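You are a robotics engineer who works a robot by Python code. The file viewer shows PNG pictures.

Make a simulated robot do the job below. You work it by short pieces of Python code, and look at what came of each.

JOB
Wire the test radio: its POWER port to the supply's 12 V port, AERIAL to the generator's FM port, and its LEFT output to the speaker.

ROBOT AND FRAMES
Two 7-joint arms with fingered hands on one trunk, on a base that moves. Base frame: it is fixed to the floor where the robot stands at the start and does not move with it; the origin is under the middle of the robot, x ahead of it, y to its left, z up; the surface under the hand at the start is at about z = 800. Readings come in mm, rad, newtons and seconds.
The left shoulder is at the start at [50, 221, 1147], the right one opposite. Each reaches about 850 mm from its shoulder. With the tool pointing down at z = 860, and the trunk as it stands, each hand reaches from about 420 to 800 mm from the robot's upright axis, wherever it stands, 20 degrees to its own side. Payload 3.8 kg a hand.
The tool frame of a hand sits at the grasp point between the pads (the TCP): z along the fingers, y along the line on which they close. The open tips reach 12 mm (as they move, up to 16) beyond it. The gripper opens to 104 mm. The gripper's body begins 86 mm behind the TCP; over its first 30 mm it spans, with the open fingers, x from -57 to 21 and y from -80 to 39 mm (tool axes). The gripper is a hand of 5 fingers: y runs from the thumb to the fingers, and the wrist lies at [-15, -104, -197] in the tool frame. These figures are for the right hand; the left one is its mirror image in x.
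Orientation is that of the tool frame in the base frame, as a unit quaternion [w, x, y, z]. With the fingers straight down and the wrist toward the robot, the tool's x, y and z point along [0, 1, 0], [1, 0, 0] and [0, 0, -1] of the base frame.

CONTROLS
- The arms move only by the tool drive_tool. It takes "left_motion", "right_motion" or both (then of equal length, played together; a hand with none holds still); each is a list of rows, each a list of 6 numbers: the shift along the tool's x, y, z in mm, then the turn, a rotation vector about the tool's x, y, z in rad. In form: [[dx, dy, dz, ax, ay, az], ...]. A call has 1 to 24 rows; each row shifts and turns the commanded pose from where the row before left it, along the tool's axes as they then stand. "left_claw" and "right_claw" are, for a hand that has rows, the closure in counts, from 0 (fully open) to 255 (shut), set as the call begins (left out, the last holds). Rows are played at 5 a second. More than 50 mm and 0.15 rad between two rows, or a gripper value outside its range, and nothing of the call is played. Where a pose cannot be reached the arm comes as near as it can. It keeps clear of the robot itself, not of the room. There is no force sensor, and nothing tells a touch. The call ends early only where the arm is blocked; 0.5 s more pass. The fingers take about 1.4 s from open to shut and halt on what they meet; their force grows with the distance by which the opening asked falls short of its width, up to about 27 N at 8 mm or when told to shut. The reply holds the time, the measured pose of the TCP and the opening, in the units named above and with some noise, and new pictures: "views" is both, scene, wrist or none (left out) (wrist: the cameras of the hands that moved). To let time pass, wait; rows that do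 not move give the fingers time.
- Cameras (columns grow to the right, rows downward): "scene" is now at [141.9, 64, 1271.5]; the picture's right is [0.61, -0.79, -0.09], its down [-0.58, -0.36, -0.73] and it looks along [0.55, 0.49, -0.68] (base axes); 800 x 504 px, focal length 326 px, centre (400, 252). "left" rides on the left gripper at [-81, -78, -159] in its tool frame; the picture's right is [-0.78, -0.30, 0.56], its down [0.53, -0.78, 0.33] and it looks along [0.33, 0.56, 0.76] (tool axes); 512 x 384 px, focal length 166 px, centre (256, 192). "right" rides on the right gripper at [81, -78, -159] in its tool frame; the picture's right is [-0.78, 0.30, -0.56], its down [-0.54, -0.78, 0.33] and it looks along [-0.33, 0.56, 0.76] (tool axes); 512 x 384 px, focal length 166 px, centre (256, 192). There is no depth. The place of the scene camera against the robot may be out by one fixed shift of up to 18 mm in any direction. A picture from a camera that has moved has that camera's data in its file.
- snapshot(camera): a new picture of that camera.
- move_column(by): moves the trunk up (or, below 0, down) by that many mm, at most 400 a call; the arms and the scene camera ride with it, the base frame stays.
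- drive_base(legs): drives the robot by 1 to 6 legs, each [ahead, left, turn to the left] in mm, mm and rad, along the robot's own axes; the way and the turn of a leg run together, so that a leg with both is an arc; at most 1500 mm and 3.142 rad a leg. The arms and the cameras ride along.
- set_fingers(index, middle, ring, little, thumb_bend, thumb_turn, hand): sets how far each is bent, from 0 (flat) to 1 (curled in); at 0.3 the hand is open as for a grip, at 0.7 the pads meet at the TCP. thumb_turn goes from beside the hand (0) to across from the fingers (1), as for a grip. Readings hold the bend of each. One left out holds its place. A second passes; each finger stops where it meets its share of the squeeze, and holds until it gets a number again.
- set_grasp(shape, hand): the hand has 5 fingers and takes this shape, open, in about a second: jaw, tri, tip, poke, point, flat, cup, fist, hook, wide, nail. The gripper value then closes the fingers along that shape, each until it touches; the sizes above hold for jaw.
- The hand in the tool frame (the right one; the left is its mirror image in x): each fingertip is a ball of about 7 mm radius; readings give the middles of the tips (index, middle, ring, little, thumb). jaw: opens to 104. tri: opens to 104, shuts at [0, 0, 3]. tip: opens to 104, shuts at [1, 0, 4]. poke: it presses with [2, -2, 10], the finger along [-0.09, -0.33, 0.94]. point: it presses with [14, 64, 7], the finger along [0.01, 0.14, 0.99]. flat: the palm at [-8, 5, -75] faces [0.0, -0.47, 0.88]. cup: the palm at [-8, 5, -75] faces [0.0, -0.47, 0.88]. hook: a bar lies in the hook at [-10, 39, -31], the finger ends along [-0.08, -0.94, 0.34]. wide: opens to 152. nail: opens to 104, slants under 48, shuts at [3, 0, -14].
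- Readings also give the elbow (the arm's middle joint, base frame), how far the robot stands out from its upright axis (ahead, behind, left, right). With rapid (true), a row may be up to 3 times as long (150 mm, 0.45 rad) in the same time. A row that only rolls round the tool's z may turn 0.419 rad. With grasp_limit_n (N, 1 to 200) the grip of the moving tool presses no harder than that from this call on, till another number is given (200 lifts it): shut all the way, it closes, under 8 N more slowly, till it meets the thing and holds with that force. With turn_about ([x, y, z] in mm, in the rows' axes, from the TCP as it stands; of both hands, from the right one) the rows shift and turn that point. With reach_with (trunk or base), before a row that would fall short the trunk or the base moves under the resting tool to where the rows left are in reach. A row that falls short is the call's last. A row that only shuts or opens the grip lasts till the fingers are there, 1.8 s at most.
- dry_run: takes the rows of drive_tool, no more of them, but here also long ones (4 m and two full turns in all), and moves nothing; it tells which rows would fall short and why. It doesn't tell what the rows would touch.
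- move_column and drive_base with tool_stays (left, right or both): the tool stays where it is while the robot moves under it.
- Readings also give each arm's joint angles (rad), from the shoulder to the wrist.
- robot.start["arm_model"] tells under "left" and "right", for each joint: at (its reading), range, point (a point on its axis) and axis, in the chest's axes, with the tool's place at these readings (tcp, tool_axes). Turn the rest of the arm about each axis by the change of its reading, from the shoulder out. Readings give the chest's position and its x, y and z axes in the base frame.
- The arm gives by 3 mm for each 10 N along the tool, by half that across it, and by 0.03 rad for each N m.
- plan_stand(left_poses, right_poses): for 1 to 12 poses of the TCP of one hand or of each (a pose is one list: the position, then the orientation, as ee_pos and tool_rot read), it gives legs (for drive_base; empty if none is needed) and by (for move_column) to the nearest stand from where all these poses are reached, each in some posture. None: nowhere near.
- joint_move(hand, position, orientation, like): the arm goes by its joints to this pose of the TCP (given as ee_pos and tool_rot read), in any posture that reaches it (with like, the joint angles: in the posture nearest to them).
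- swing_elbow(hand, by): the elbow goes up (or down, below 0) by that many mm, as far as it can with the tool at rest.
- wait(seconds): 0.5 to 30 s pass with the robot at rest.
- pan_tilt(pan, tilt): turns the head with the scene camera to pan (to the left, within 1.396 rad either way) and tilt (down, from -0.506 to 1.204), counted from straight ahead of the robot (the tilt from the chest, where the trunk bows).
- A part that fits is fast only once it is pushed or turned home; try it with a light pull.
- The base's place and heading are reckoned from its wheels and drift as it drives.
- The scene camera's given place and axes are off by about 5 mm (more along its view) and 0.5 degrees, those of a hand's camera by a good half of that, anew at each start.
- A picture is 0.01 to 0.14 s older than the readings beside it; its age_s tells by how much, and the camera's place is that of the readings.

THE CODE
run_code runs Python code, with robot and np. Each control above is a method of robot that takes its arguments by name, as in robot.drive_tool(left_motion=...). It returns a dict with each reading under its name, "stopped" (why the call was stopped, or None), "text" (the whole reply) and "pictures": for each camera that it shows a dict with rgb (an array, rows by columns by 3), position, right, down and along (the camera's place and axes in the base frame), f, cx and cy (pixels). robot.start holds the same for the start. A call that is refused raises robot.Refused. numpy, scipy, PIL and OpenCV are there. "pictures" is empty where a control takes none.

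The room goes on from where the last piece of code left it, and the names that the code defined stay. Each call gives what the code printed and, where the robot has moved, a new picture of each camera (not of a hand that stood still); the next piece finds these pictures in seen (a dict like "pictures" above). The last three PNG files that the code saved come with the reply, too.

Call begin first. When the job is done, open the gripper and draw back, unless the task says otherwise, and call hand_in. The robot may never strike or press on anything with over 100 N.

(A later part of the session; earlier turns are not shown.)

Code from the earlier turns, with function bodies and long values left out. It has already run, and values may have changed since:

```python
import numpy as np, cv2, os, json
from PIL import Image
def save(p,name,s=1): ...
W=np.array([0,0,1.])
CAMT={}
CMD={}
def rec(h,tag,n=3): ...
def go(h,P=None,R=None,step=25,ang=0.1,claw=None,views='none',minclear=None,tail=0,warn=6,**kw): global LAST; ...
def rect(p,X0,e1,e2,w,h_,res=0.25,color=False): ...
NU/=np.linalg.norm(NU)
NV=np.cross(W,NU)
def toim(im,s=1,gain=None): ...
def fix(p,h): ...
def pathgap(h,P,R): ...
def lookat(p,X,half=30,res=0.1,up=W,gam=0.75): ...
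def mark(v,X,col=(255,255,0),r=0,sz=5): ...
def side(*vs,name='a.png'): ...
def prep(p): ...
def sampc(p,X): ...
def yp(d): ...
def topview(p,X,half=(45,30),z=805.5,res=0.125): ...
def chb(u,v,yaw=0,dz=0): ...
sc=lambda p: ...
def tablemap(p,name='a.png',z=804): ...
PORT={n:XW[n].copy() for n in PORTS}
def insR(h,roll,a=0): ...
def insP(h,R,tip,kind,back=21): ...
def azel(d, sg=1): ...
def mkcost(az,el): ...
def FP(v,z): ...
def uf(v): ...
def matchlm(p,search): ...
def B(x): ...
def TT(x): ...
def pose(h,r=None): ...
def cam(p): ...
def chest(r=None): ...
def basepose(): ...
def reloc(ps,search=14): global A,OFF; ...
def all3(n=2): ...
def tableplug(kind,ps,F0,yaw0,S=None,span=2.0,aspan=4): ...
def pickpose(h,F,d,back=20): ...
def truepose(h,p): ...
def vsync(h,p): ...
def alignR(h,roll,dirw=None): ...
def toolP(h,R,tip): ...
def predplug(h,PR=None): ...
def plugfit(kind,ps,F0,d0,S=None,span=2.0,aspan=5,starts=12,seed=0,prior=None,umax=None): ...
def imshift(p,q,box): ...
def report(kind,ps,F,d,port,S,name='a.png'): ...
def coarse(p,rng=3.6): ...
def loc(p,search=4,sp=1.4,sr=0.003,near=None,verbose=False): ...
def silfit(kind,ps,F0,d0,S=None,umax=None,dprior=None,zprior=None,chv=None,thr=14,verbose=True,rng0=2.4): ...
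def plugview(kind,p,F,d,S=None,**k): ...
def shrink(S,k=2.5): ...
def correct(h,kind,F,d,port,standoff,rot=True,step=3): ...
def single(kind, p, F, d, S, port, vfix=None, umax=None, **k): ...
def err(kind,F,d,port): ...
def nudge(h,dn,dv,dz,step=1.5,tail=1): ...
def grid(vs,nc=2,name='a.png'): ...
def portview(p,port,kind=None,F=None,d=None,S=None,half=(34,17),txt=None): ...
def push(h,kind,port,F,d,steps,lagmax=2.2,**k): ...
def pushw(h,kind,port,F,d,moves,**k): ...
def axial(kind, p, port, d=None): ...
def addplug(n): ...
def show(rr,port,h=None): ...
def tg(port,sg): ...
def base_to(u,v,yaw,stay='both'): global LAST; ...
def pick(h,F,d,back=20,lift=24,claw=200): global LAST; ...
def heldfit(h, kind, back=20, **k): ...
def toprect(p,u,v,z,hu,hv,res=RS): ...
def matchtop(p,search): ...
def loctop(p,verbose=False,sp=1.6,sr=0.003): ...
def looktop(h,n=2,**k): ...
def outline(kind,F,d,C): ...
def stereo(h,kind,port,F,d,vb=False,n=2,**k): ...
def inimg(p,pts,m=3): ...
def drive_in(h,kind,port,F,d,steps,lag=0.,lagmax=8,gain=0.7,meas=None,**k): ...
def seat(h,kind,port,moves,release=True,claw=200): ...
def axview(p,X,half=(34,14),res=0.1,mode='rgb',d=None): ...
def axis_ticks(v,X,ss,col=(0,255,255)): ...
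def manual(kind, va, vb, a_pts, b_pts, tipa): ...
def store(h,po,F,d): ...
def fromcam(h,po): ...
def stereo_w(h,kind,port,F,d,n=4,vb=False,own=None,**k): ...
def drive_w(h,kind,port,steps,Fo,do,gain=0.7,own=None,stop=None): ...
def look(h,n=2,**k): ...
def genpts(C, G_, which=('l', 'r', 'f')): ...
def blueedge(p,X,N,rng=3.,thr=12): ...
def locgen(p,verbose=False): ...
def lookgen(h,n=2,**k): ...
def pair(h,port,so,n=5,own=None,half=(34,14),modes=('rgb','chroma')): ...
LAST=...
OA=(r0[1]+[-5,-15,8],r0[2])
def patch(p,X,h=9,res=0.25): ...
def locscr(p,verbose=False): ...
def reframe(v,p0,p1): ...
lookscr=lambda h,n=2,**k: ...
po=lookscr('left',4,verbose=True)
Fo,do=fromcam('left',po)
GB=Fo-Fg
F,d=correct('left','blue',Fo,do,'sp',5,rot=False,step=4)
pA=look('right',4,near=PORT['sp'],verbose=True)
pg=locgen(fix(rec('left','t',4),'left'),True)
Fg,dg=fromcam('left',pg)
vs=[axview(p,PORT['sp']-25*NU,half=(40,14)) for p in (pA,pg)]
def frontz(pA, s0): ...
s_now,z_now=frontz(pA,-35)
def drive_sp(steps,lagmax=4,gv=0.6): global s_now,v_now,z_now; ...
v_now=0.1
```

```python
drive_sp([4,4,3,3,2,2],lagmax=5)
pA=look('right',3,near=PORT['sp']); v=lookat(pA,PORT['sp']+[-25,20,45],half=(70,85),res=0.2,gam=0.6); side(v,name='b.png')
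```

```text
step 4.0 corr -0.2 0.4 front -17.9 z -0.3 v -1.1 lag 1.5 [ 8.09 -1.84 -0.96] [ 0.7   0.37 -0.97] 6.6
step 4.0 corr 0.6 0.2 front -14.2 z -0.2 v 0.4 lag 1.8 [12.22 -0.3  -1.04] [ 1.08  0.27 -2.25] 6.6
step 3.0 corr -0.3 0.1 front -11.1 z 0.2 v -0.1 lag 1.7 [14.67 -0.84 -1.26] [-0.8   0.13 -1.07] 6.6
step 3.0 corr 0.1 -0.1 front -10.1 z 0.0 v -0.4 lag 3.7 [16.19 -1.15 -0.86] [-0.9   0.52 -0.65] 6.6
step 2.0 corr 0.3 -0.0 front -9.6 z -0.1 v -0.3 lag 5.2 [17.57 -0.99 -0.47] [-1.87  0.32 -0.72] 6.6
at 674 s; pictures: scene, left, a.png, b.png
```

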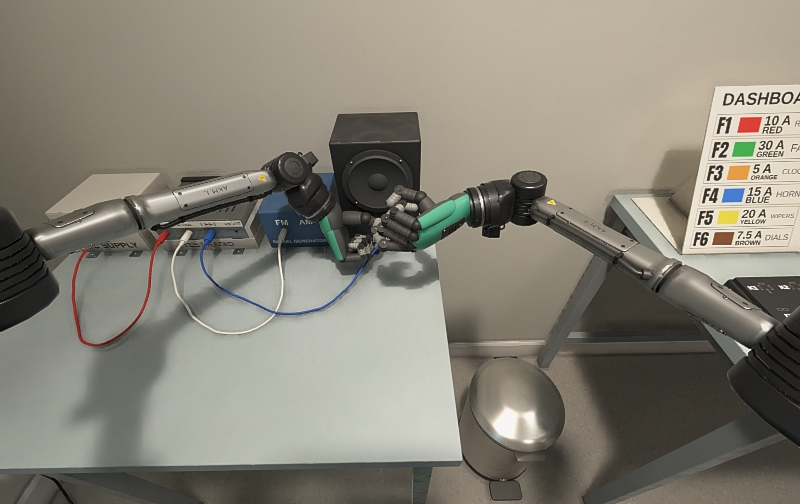

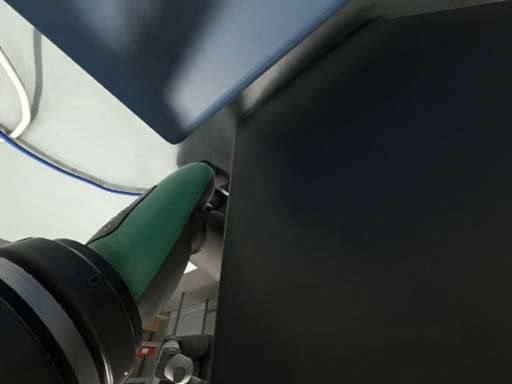

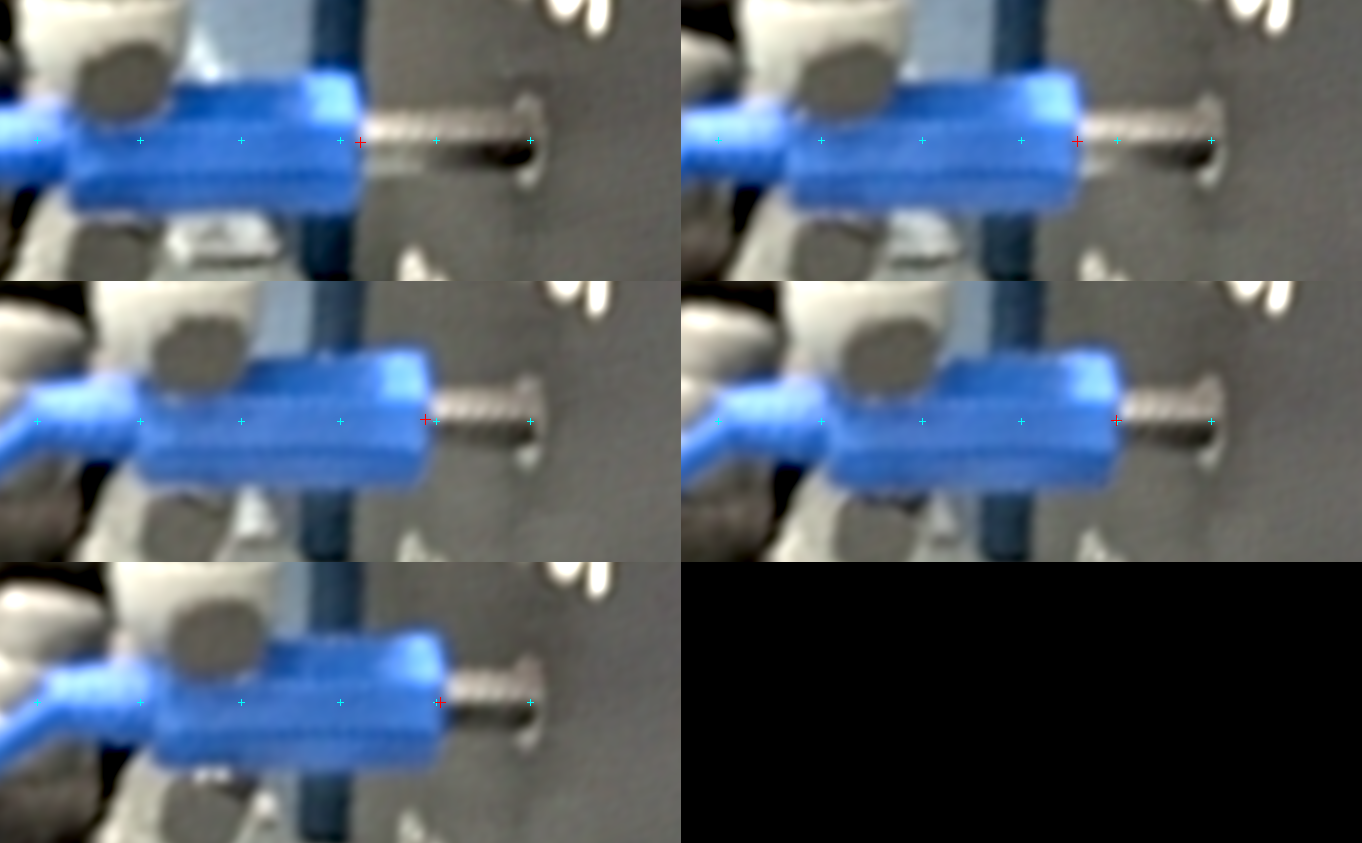

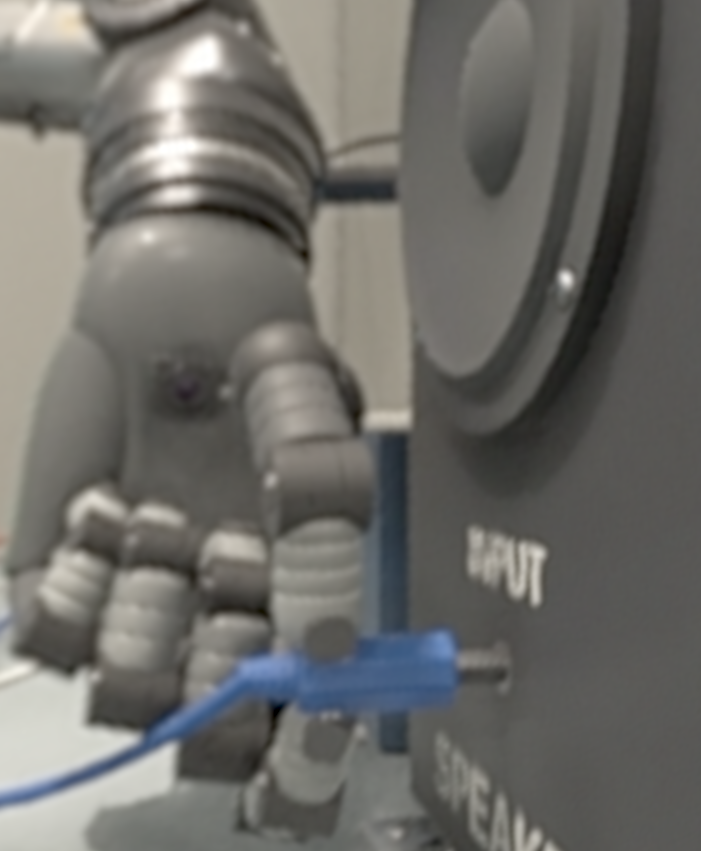

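```python
drive_sp([1.5,1.5,2,2,2,2,1.5],lagmax=4,gv=0.4)
```

```text
step 1.5 corr 0.1 0.0 front -8.8 z -0.2 v 0.1 lag 0.7 [18.97 -0.53 -0.79] [-2.48 -0.02 -2.35] 6.4
step 1.5 corr -0.0 0.1 front -6.1 z -0.1 v 0.2 lag -0.5 [21.27 -0.36 -1.11] [-1.47 -0.32 -1.34] 6.4
step 2.0 corr -0.1 0.1 front -4.7 z 0.1 v -0.1 lag 0.1 [22.25 -0.65 -0.96] [-2.49  0.85 -1.8 ] 6.4
step 2.0 corr 0.0 -0.1 front -2.1 z 0.1 v 0.4 lag -0.5 [25.48 -0.05 -0.44] [-0.87  1.36 -0.64] 6.4
step 2.0 corr -0.2 -0.1 front -0.8 z 0.1 v 0.4 lag 0.2 [26.79 -0.15 -0.59] [-1.07  1.78 -0.25] 6.4
step 2.0 corr -0.1 -0.1 front 1.4 z -0.1 v -0.1 lag 0.0 [29.26 -0.57  0.21] [-1.69  0.47 -2.39] 6.4
at 678 s; pictures: scene, left, a.png
```

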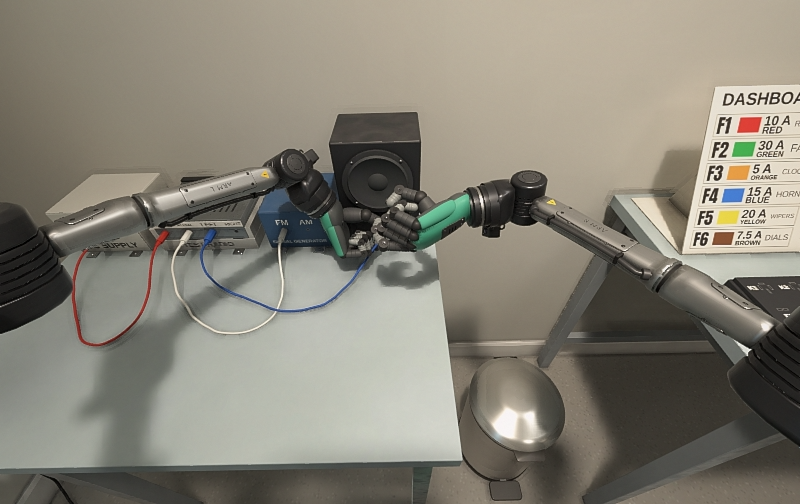

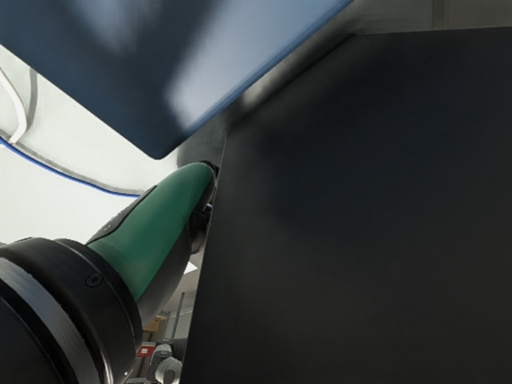

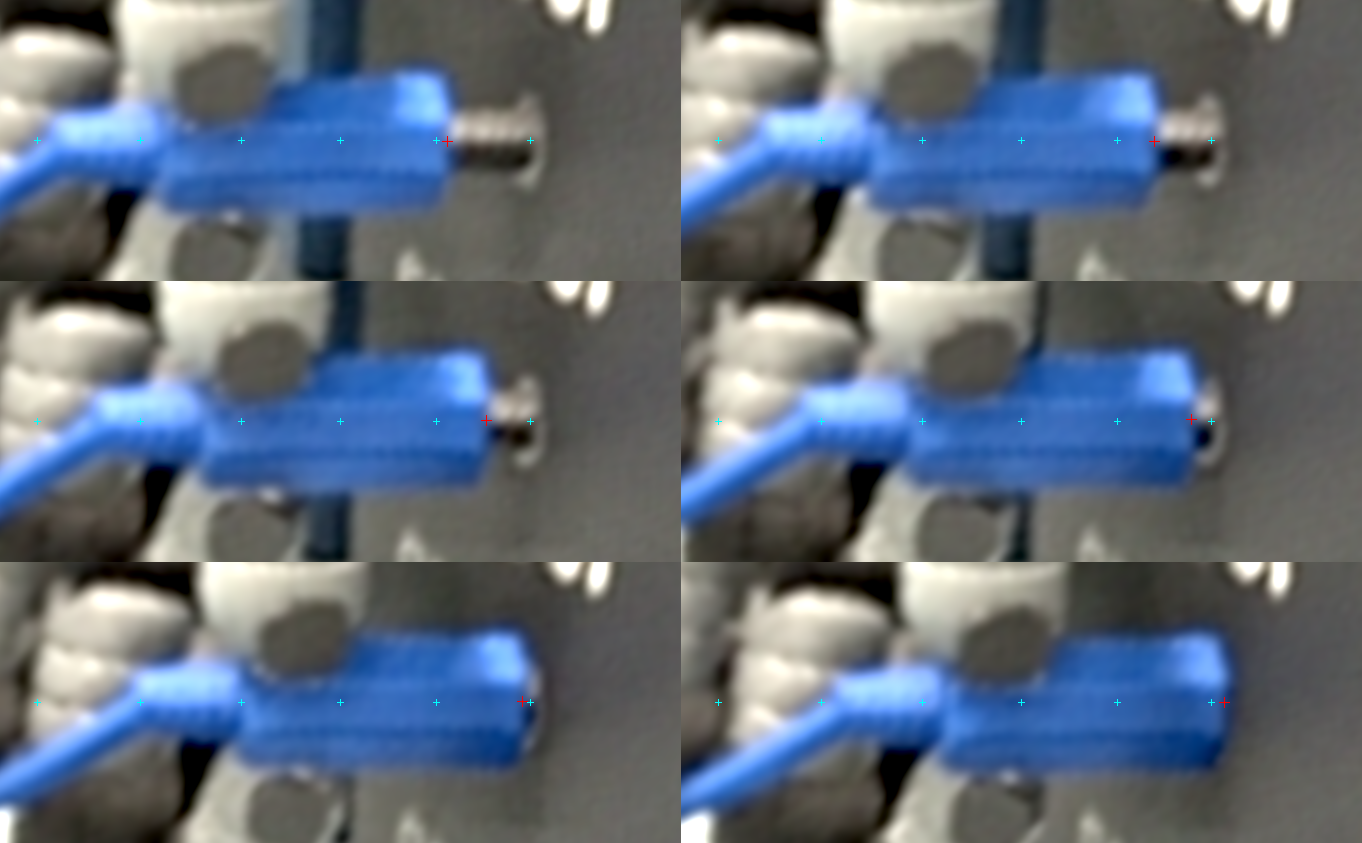

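```python
vs=[]
for m in [1.5,1.5,-6,-2,7.5,-4.5]:
    D,ee=nudge('left',m,0,0,step=2,tail=2); pA=look('right',3,near=PORT['sp']); s,z=frontz(pA,0); print(m,round(s,2),round(z,2),ee,LAST['left_opening'])
    v=axview(pA,PORT['sp']-20*NU); axis_ticks(v,PORT['sp'],range(-60,1,10)); cv2.putText(v['rgb'],str(m),(5,20),0,0.6,(255,255,0),1); vs.append(v)
grid(vs)
```

```text
1.5 1.5 -0.1 [-3.72  0.09 -2.19] 6.4
1.5 1.6 -0.15 [-4.82  0.02 -2.19] 6.4
-6 1.5 0.2 [ 0.15 -0.55 -2.09] 6.4
-2 1.3 0.35 [ 1.88  0.9  -0.59] 6.4
7.5 1.7 -0.0 [-4.19  1.17 -1.99] 6.4
-4.5 1.5 0.05 [ 0.27  0.36 -2.19] 6.4
at 684 s; pictures: scene, a.png
```

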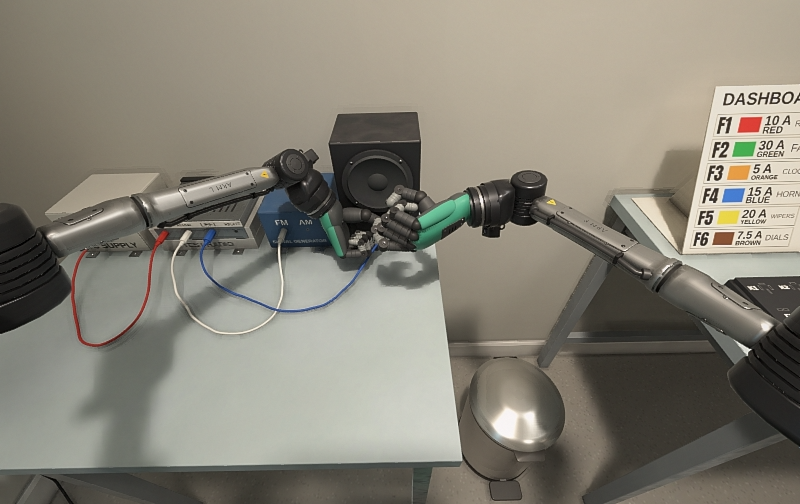

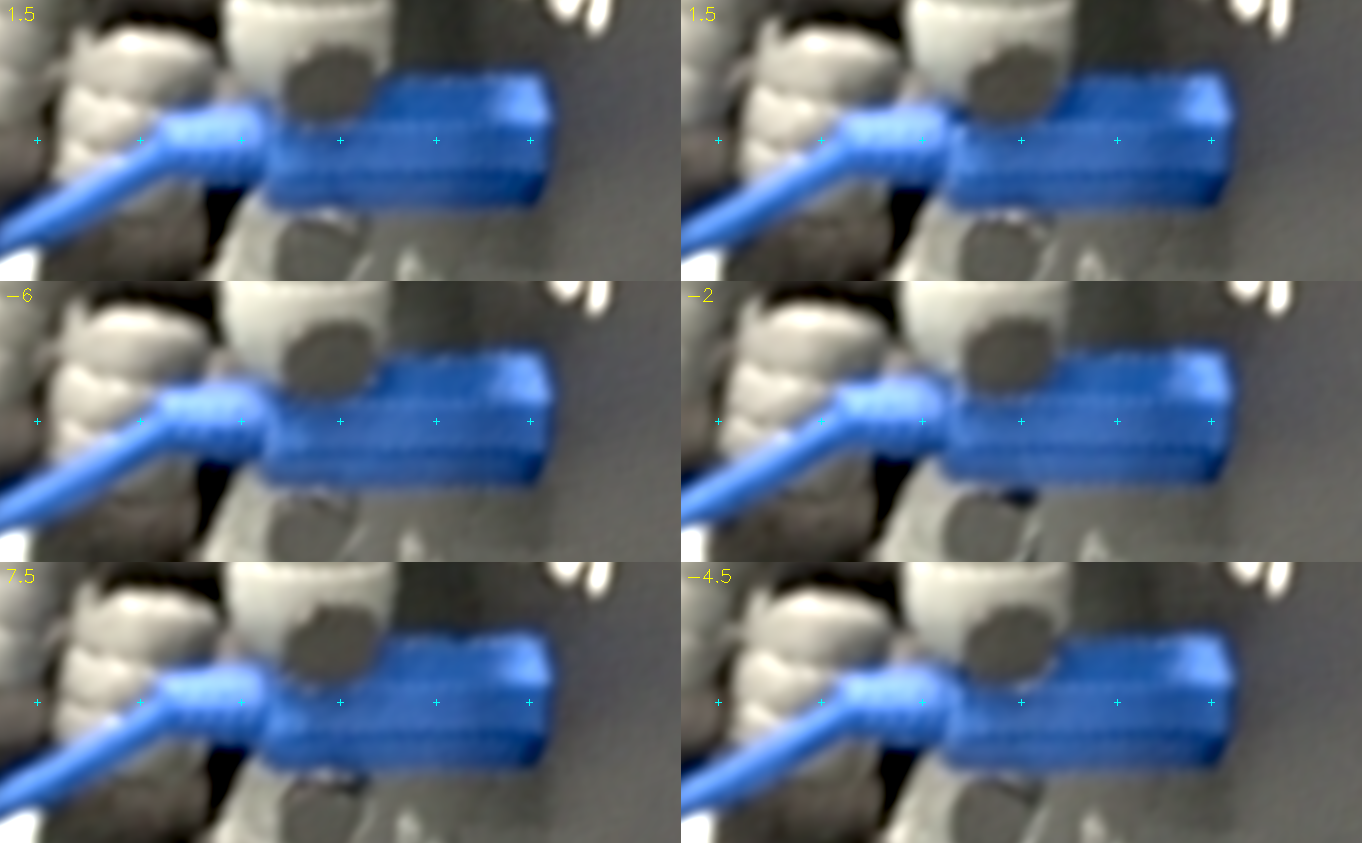

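```python
go('left',claw=200,tail=3); print(LAST['left_opening'])
P,R=CMD['left']
go('left',P-35*R[:,2]-6*NU,step=6)
go('left',CMD['left'][0]+[-20,25,35],step=10)
addplug('sp')
print(pathgap('left',CMD['left'][0]+[-70,70,50],R))
go('left',CMD['left'][0]+[-70,70,50],step=15)
pA=look('right',3,near=PORT['sp']); print(frontz(pA,0))
v=axview(pA,PORT['sp']-20*NU,half=(45,25)); axis_ticks(v,PORT['sp'],[0,-28,-38]); side(v)
```

```text
23.5
(np.float64(58.25458716354342), 34.1)
(np.float64(1.4999999999999662), np.float64(0.099999999999965))
at 691 s; pictures: scene, left, a.png
```

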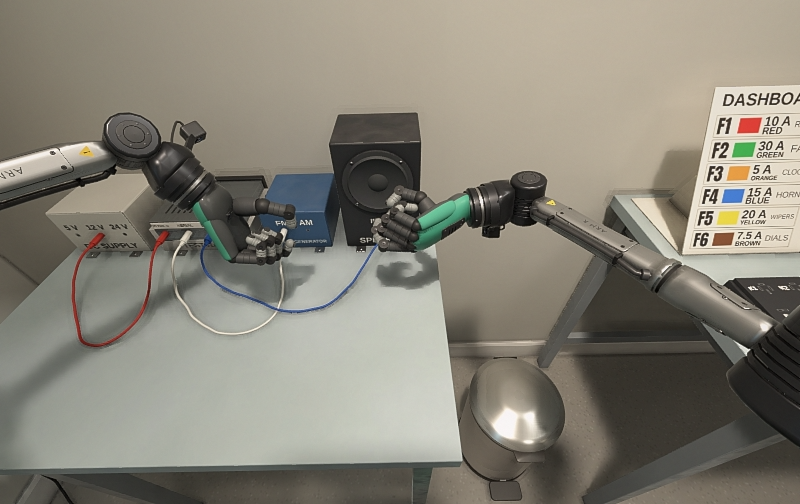

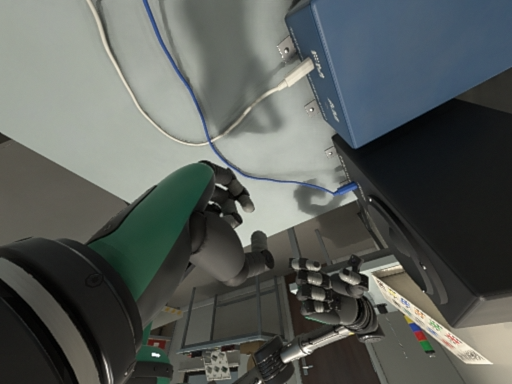

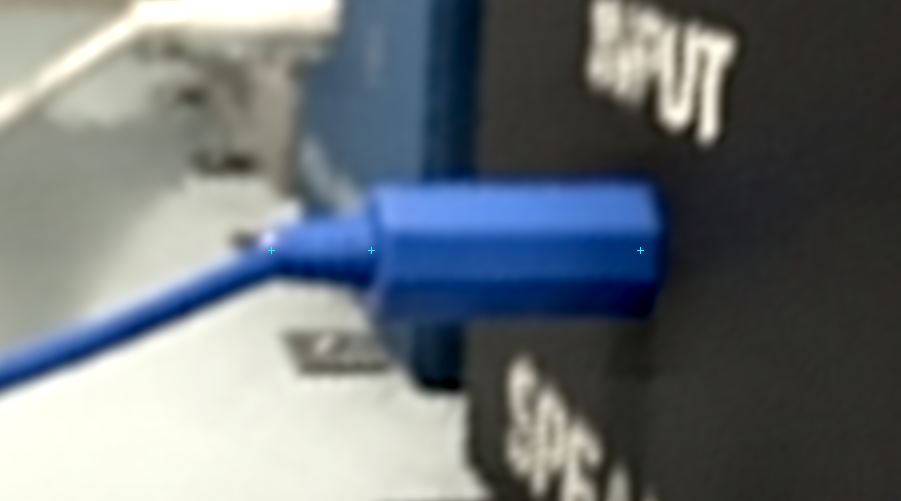

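```python
go('right',OA[0]+[-60,-150,60],step=20,minclear=20)
vs=[]
P,R=CMD['left']; c=CAMT['left'][0]
for vv,ports in ((200,['fm','le']),(340,['ae','pw']),(480,['v12'])):
    Pn=np.array([705,vv,1030.])-R@c
    print(vv,Pn,pathgap('left',Pn,R))
    go('left',Pn,R,step=20,minclear=20)
    p=look('left',3,verbose=True)
    for n in ports:
        v=axview(p,PORT[n]-18*NU,half=(34,16)); axis_ticks(v,PORT[n],[0,-28,-38]); cv2.putText(v['rgb'],n,(5,20),0,0.7,(255,255,0),2); vs.append(v)
grid(vs)
```

```text
200 [625.44  70.98 919.36] (np.float64(268.0456361103272), 61.8)
loc n=3 d [-0.48 -1.63 -0.06] [-0.07  0.02 -0.08] res px 0.09
340 [625.44 210.98 919.36] (np.float64(332.8237749598705), 60.1)
no landmarks
480 [625.44 350.98 919.36] (np.float64(470.9575903235914), 60.7)
loc n=3 d [-0.28 -0.22  0.06] [-0.01  0.02  0.01] res px 0.16
at 698 s; pictures: scene, right, left, a.png
```

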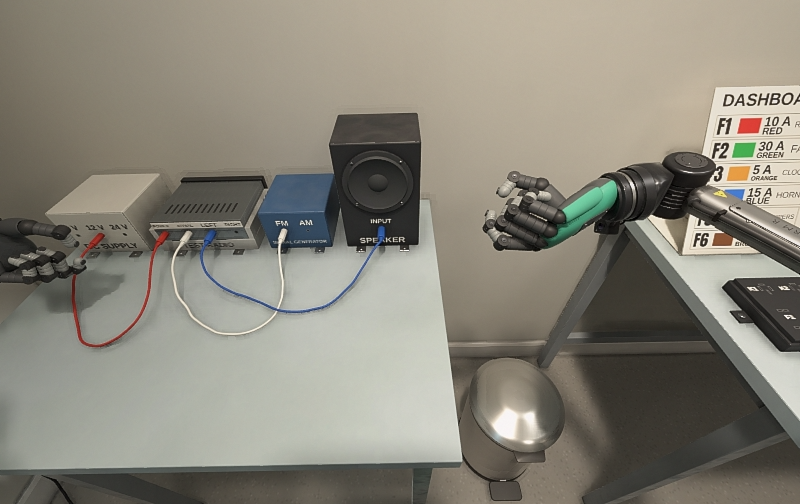

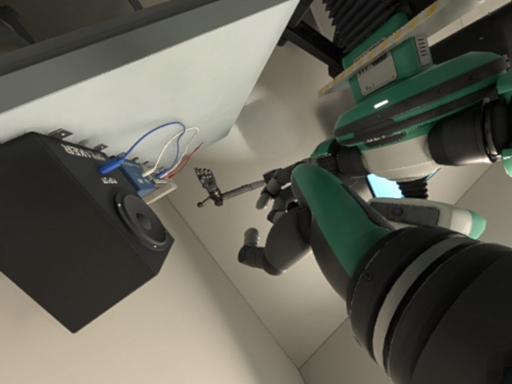

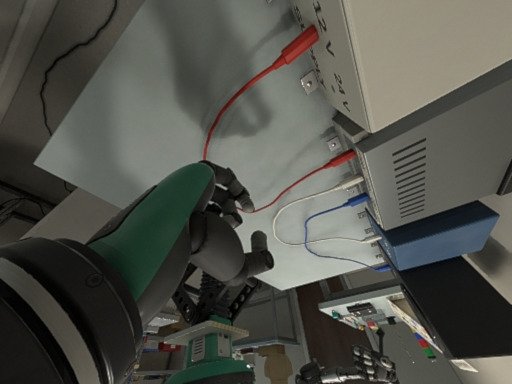

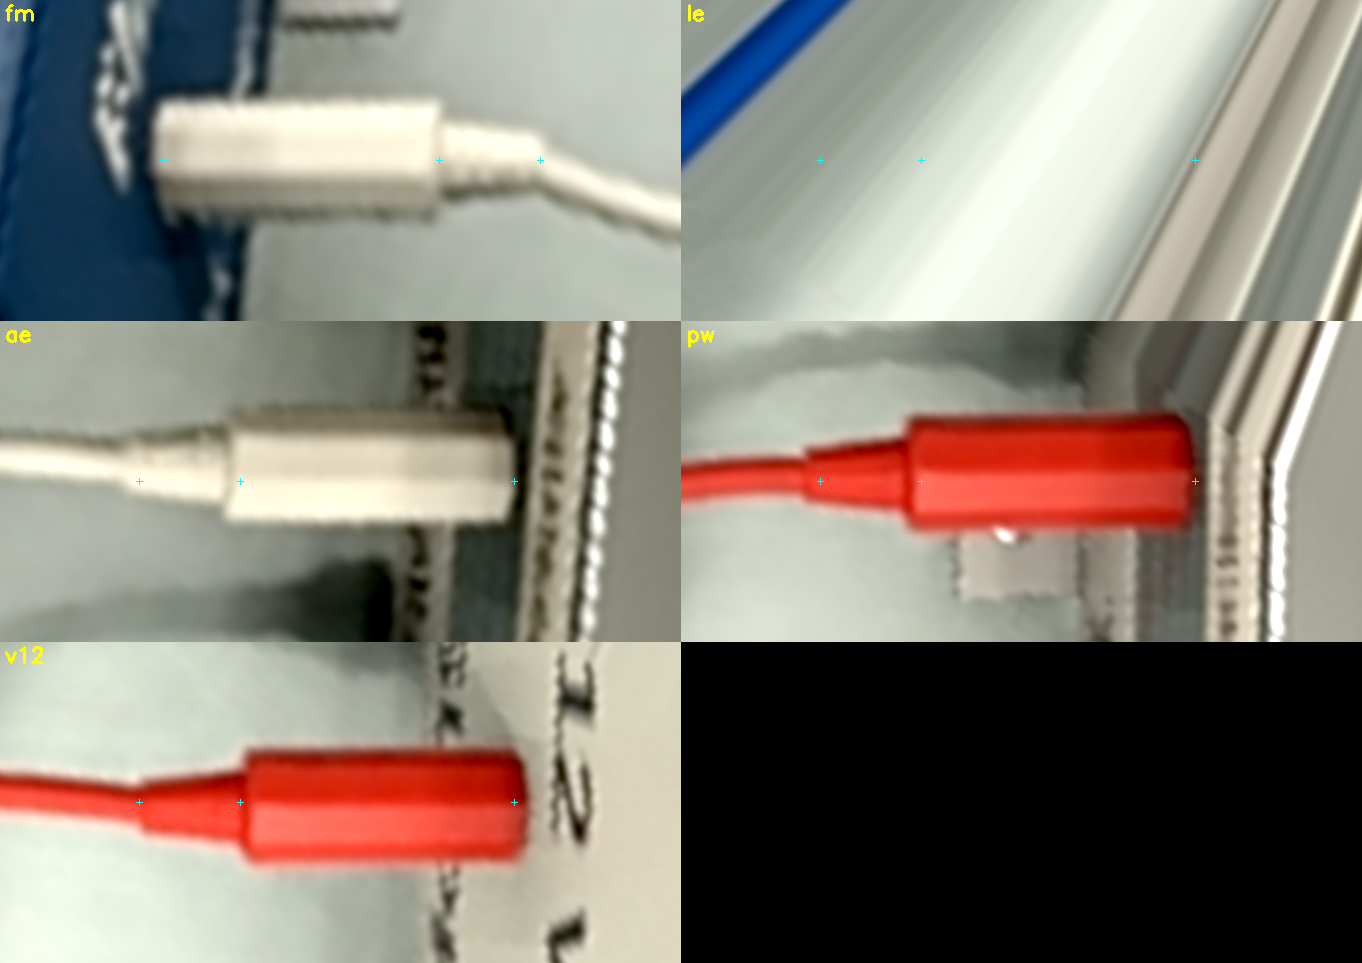

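```python
Pn=np.array([744,385,1035.])-R@c; print(pathgap('left',Pn,R))
go('left',Pn,R,step=20,minclear=20)
p=looktop('left',4,verbose=True); vs=[]
for n in ['pw','ae','le','fm']:
    v=axview(p,PORT[n]-18*NU,half=(34,16)); axis_ticks(v,PORT[n],[0,-28,-38]); cv2.putText(v['rgb'],n,(5,20),0,0.7,(255,255,0),2); vs.append(v)
grid(vs); save(p,'b.png',2)
```

```text
(np.float64(507.026552851764), 35.2)
top n=12 d [ 0.06 -0.44  1.2 ] [ 0.07 -0.02 -0.19] res px 0.08
at 700 s; pictures: scene, left, a.png, b.png
```

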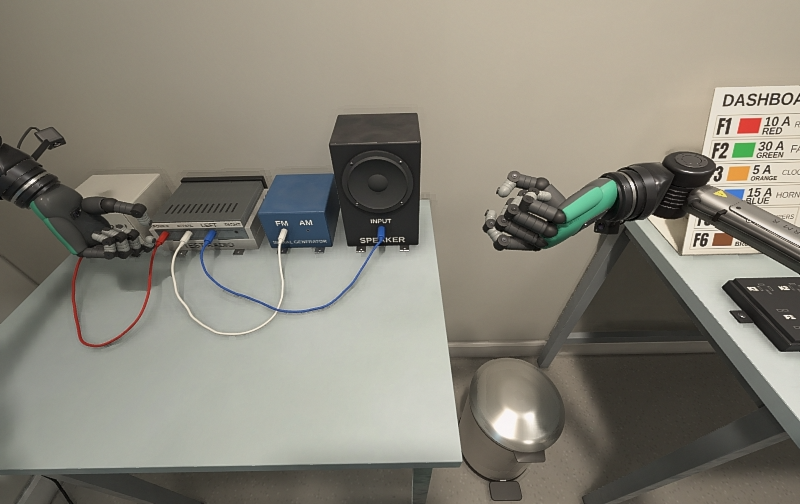

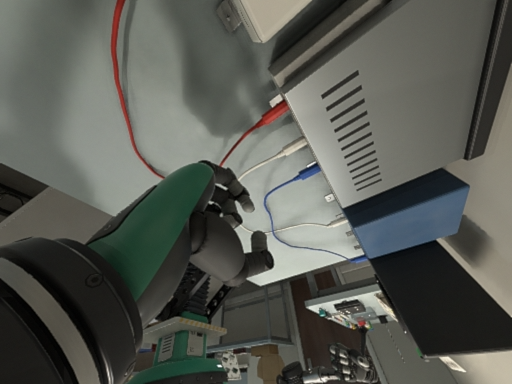

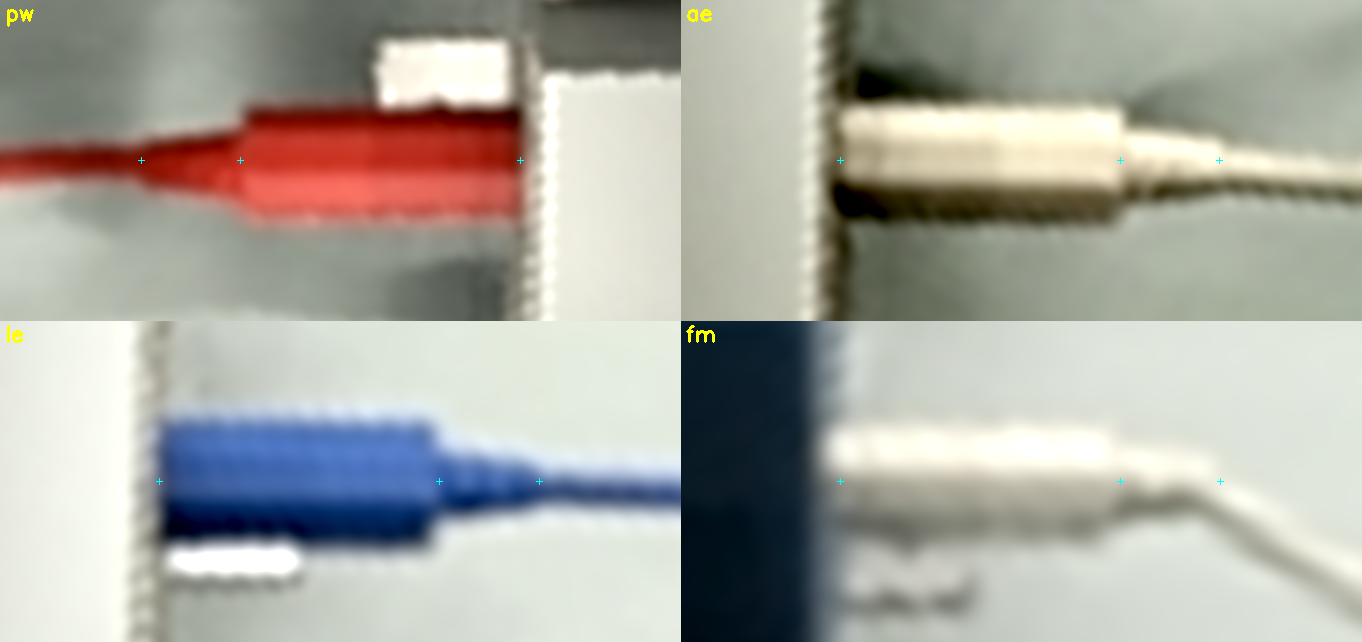

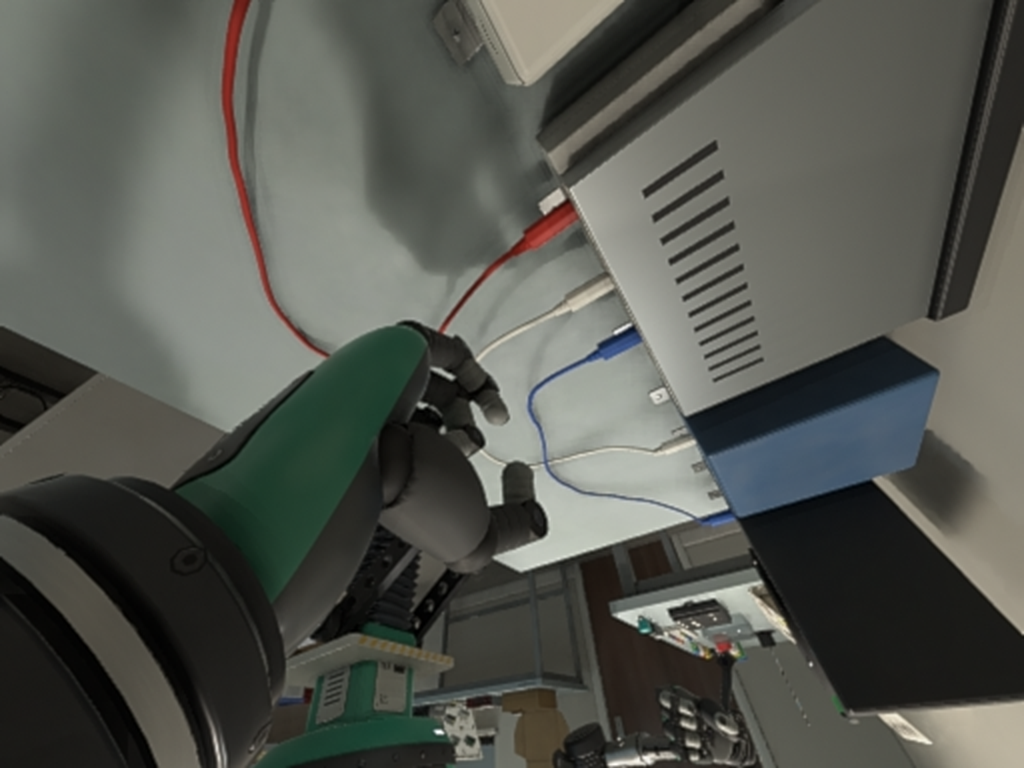

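```python
go('left',CMD['left'][0]+[-90,0,90],step=20,minclear=20)
go('left',claw=0,tail=2); go('right',CMD['right'][0]+[-30,0,20],claw=0,tail=2)
base_to(-40,-110,-10,stay=None)
LAST=robot.pan_tilt(pan=0.5,tilt=0.6)
LAST=robot.wait(seconds=3)
p=look('scene',3); print(LAST['left_opening'],LAST['right_opening'])
im,a,b=rect(p,np.array([735,175,860.]),-NV,-W,390,130,0.55,True); Image.fromarray(toim(im)).save('a.png')
```

```text
None []
base [ -37.49 -113.83] -9.65168131833995 L [ 437.84  259.16 1010.6 ] [  97.97  388.06 1163.6 ] R [ 438.28 -255.67 1040.2 ] [ 109.44 -587.86 1065.1 ]
101.6 103.6
at 712 s; pictures: scene, right, left, a.png
```

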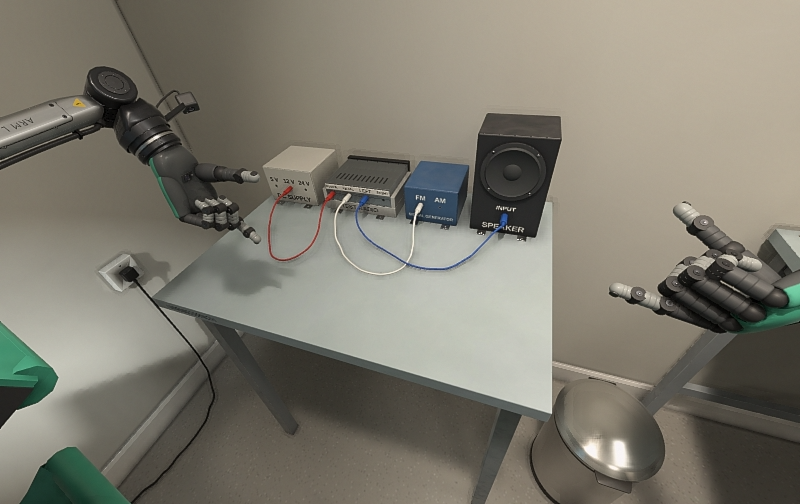

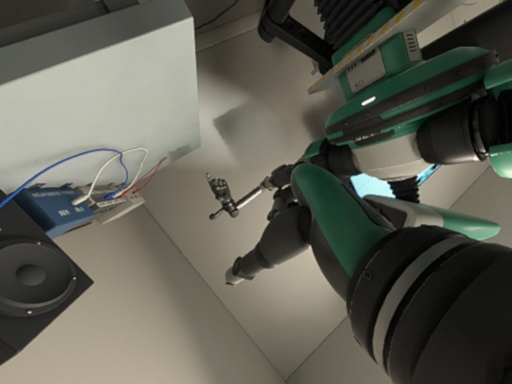

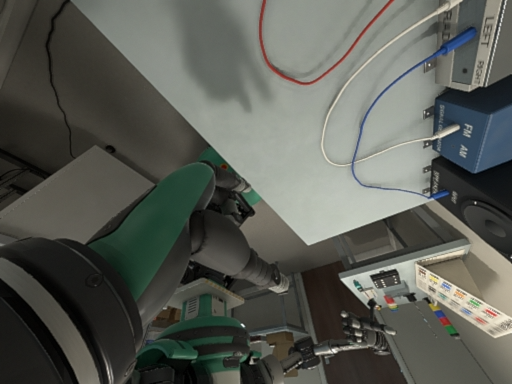

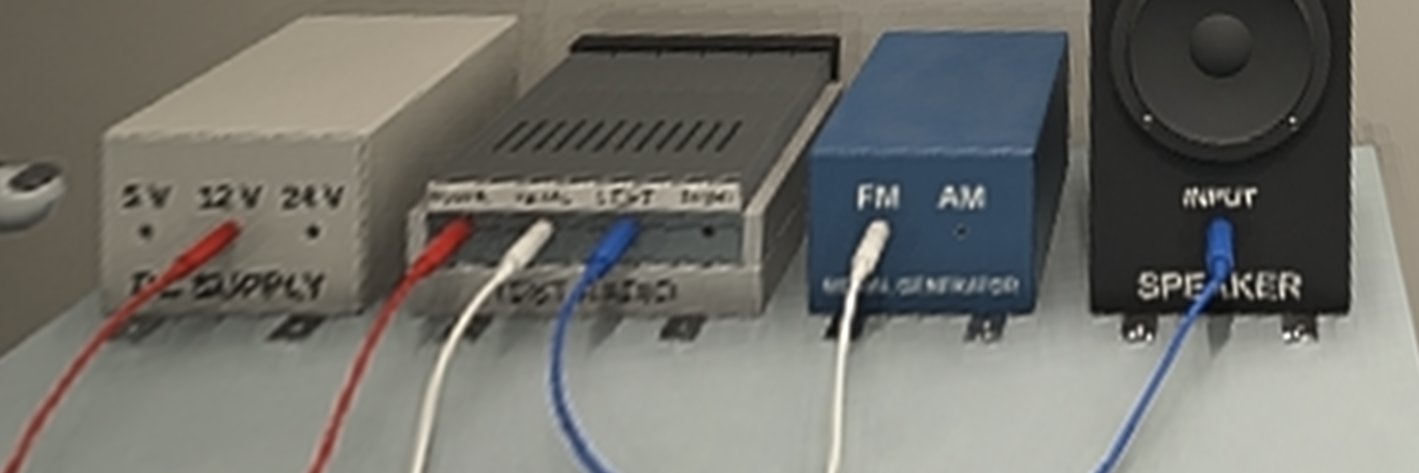

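Request:
hand_in()

```text
Handed in.
```

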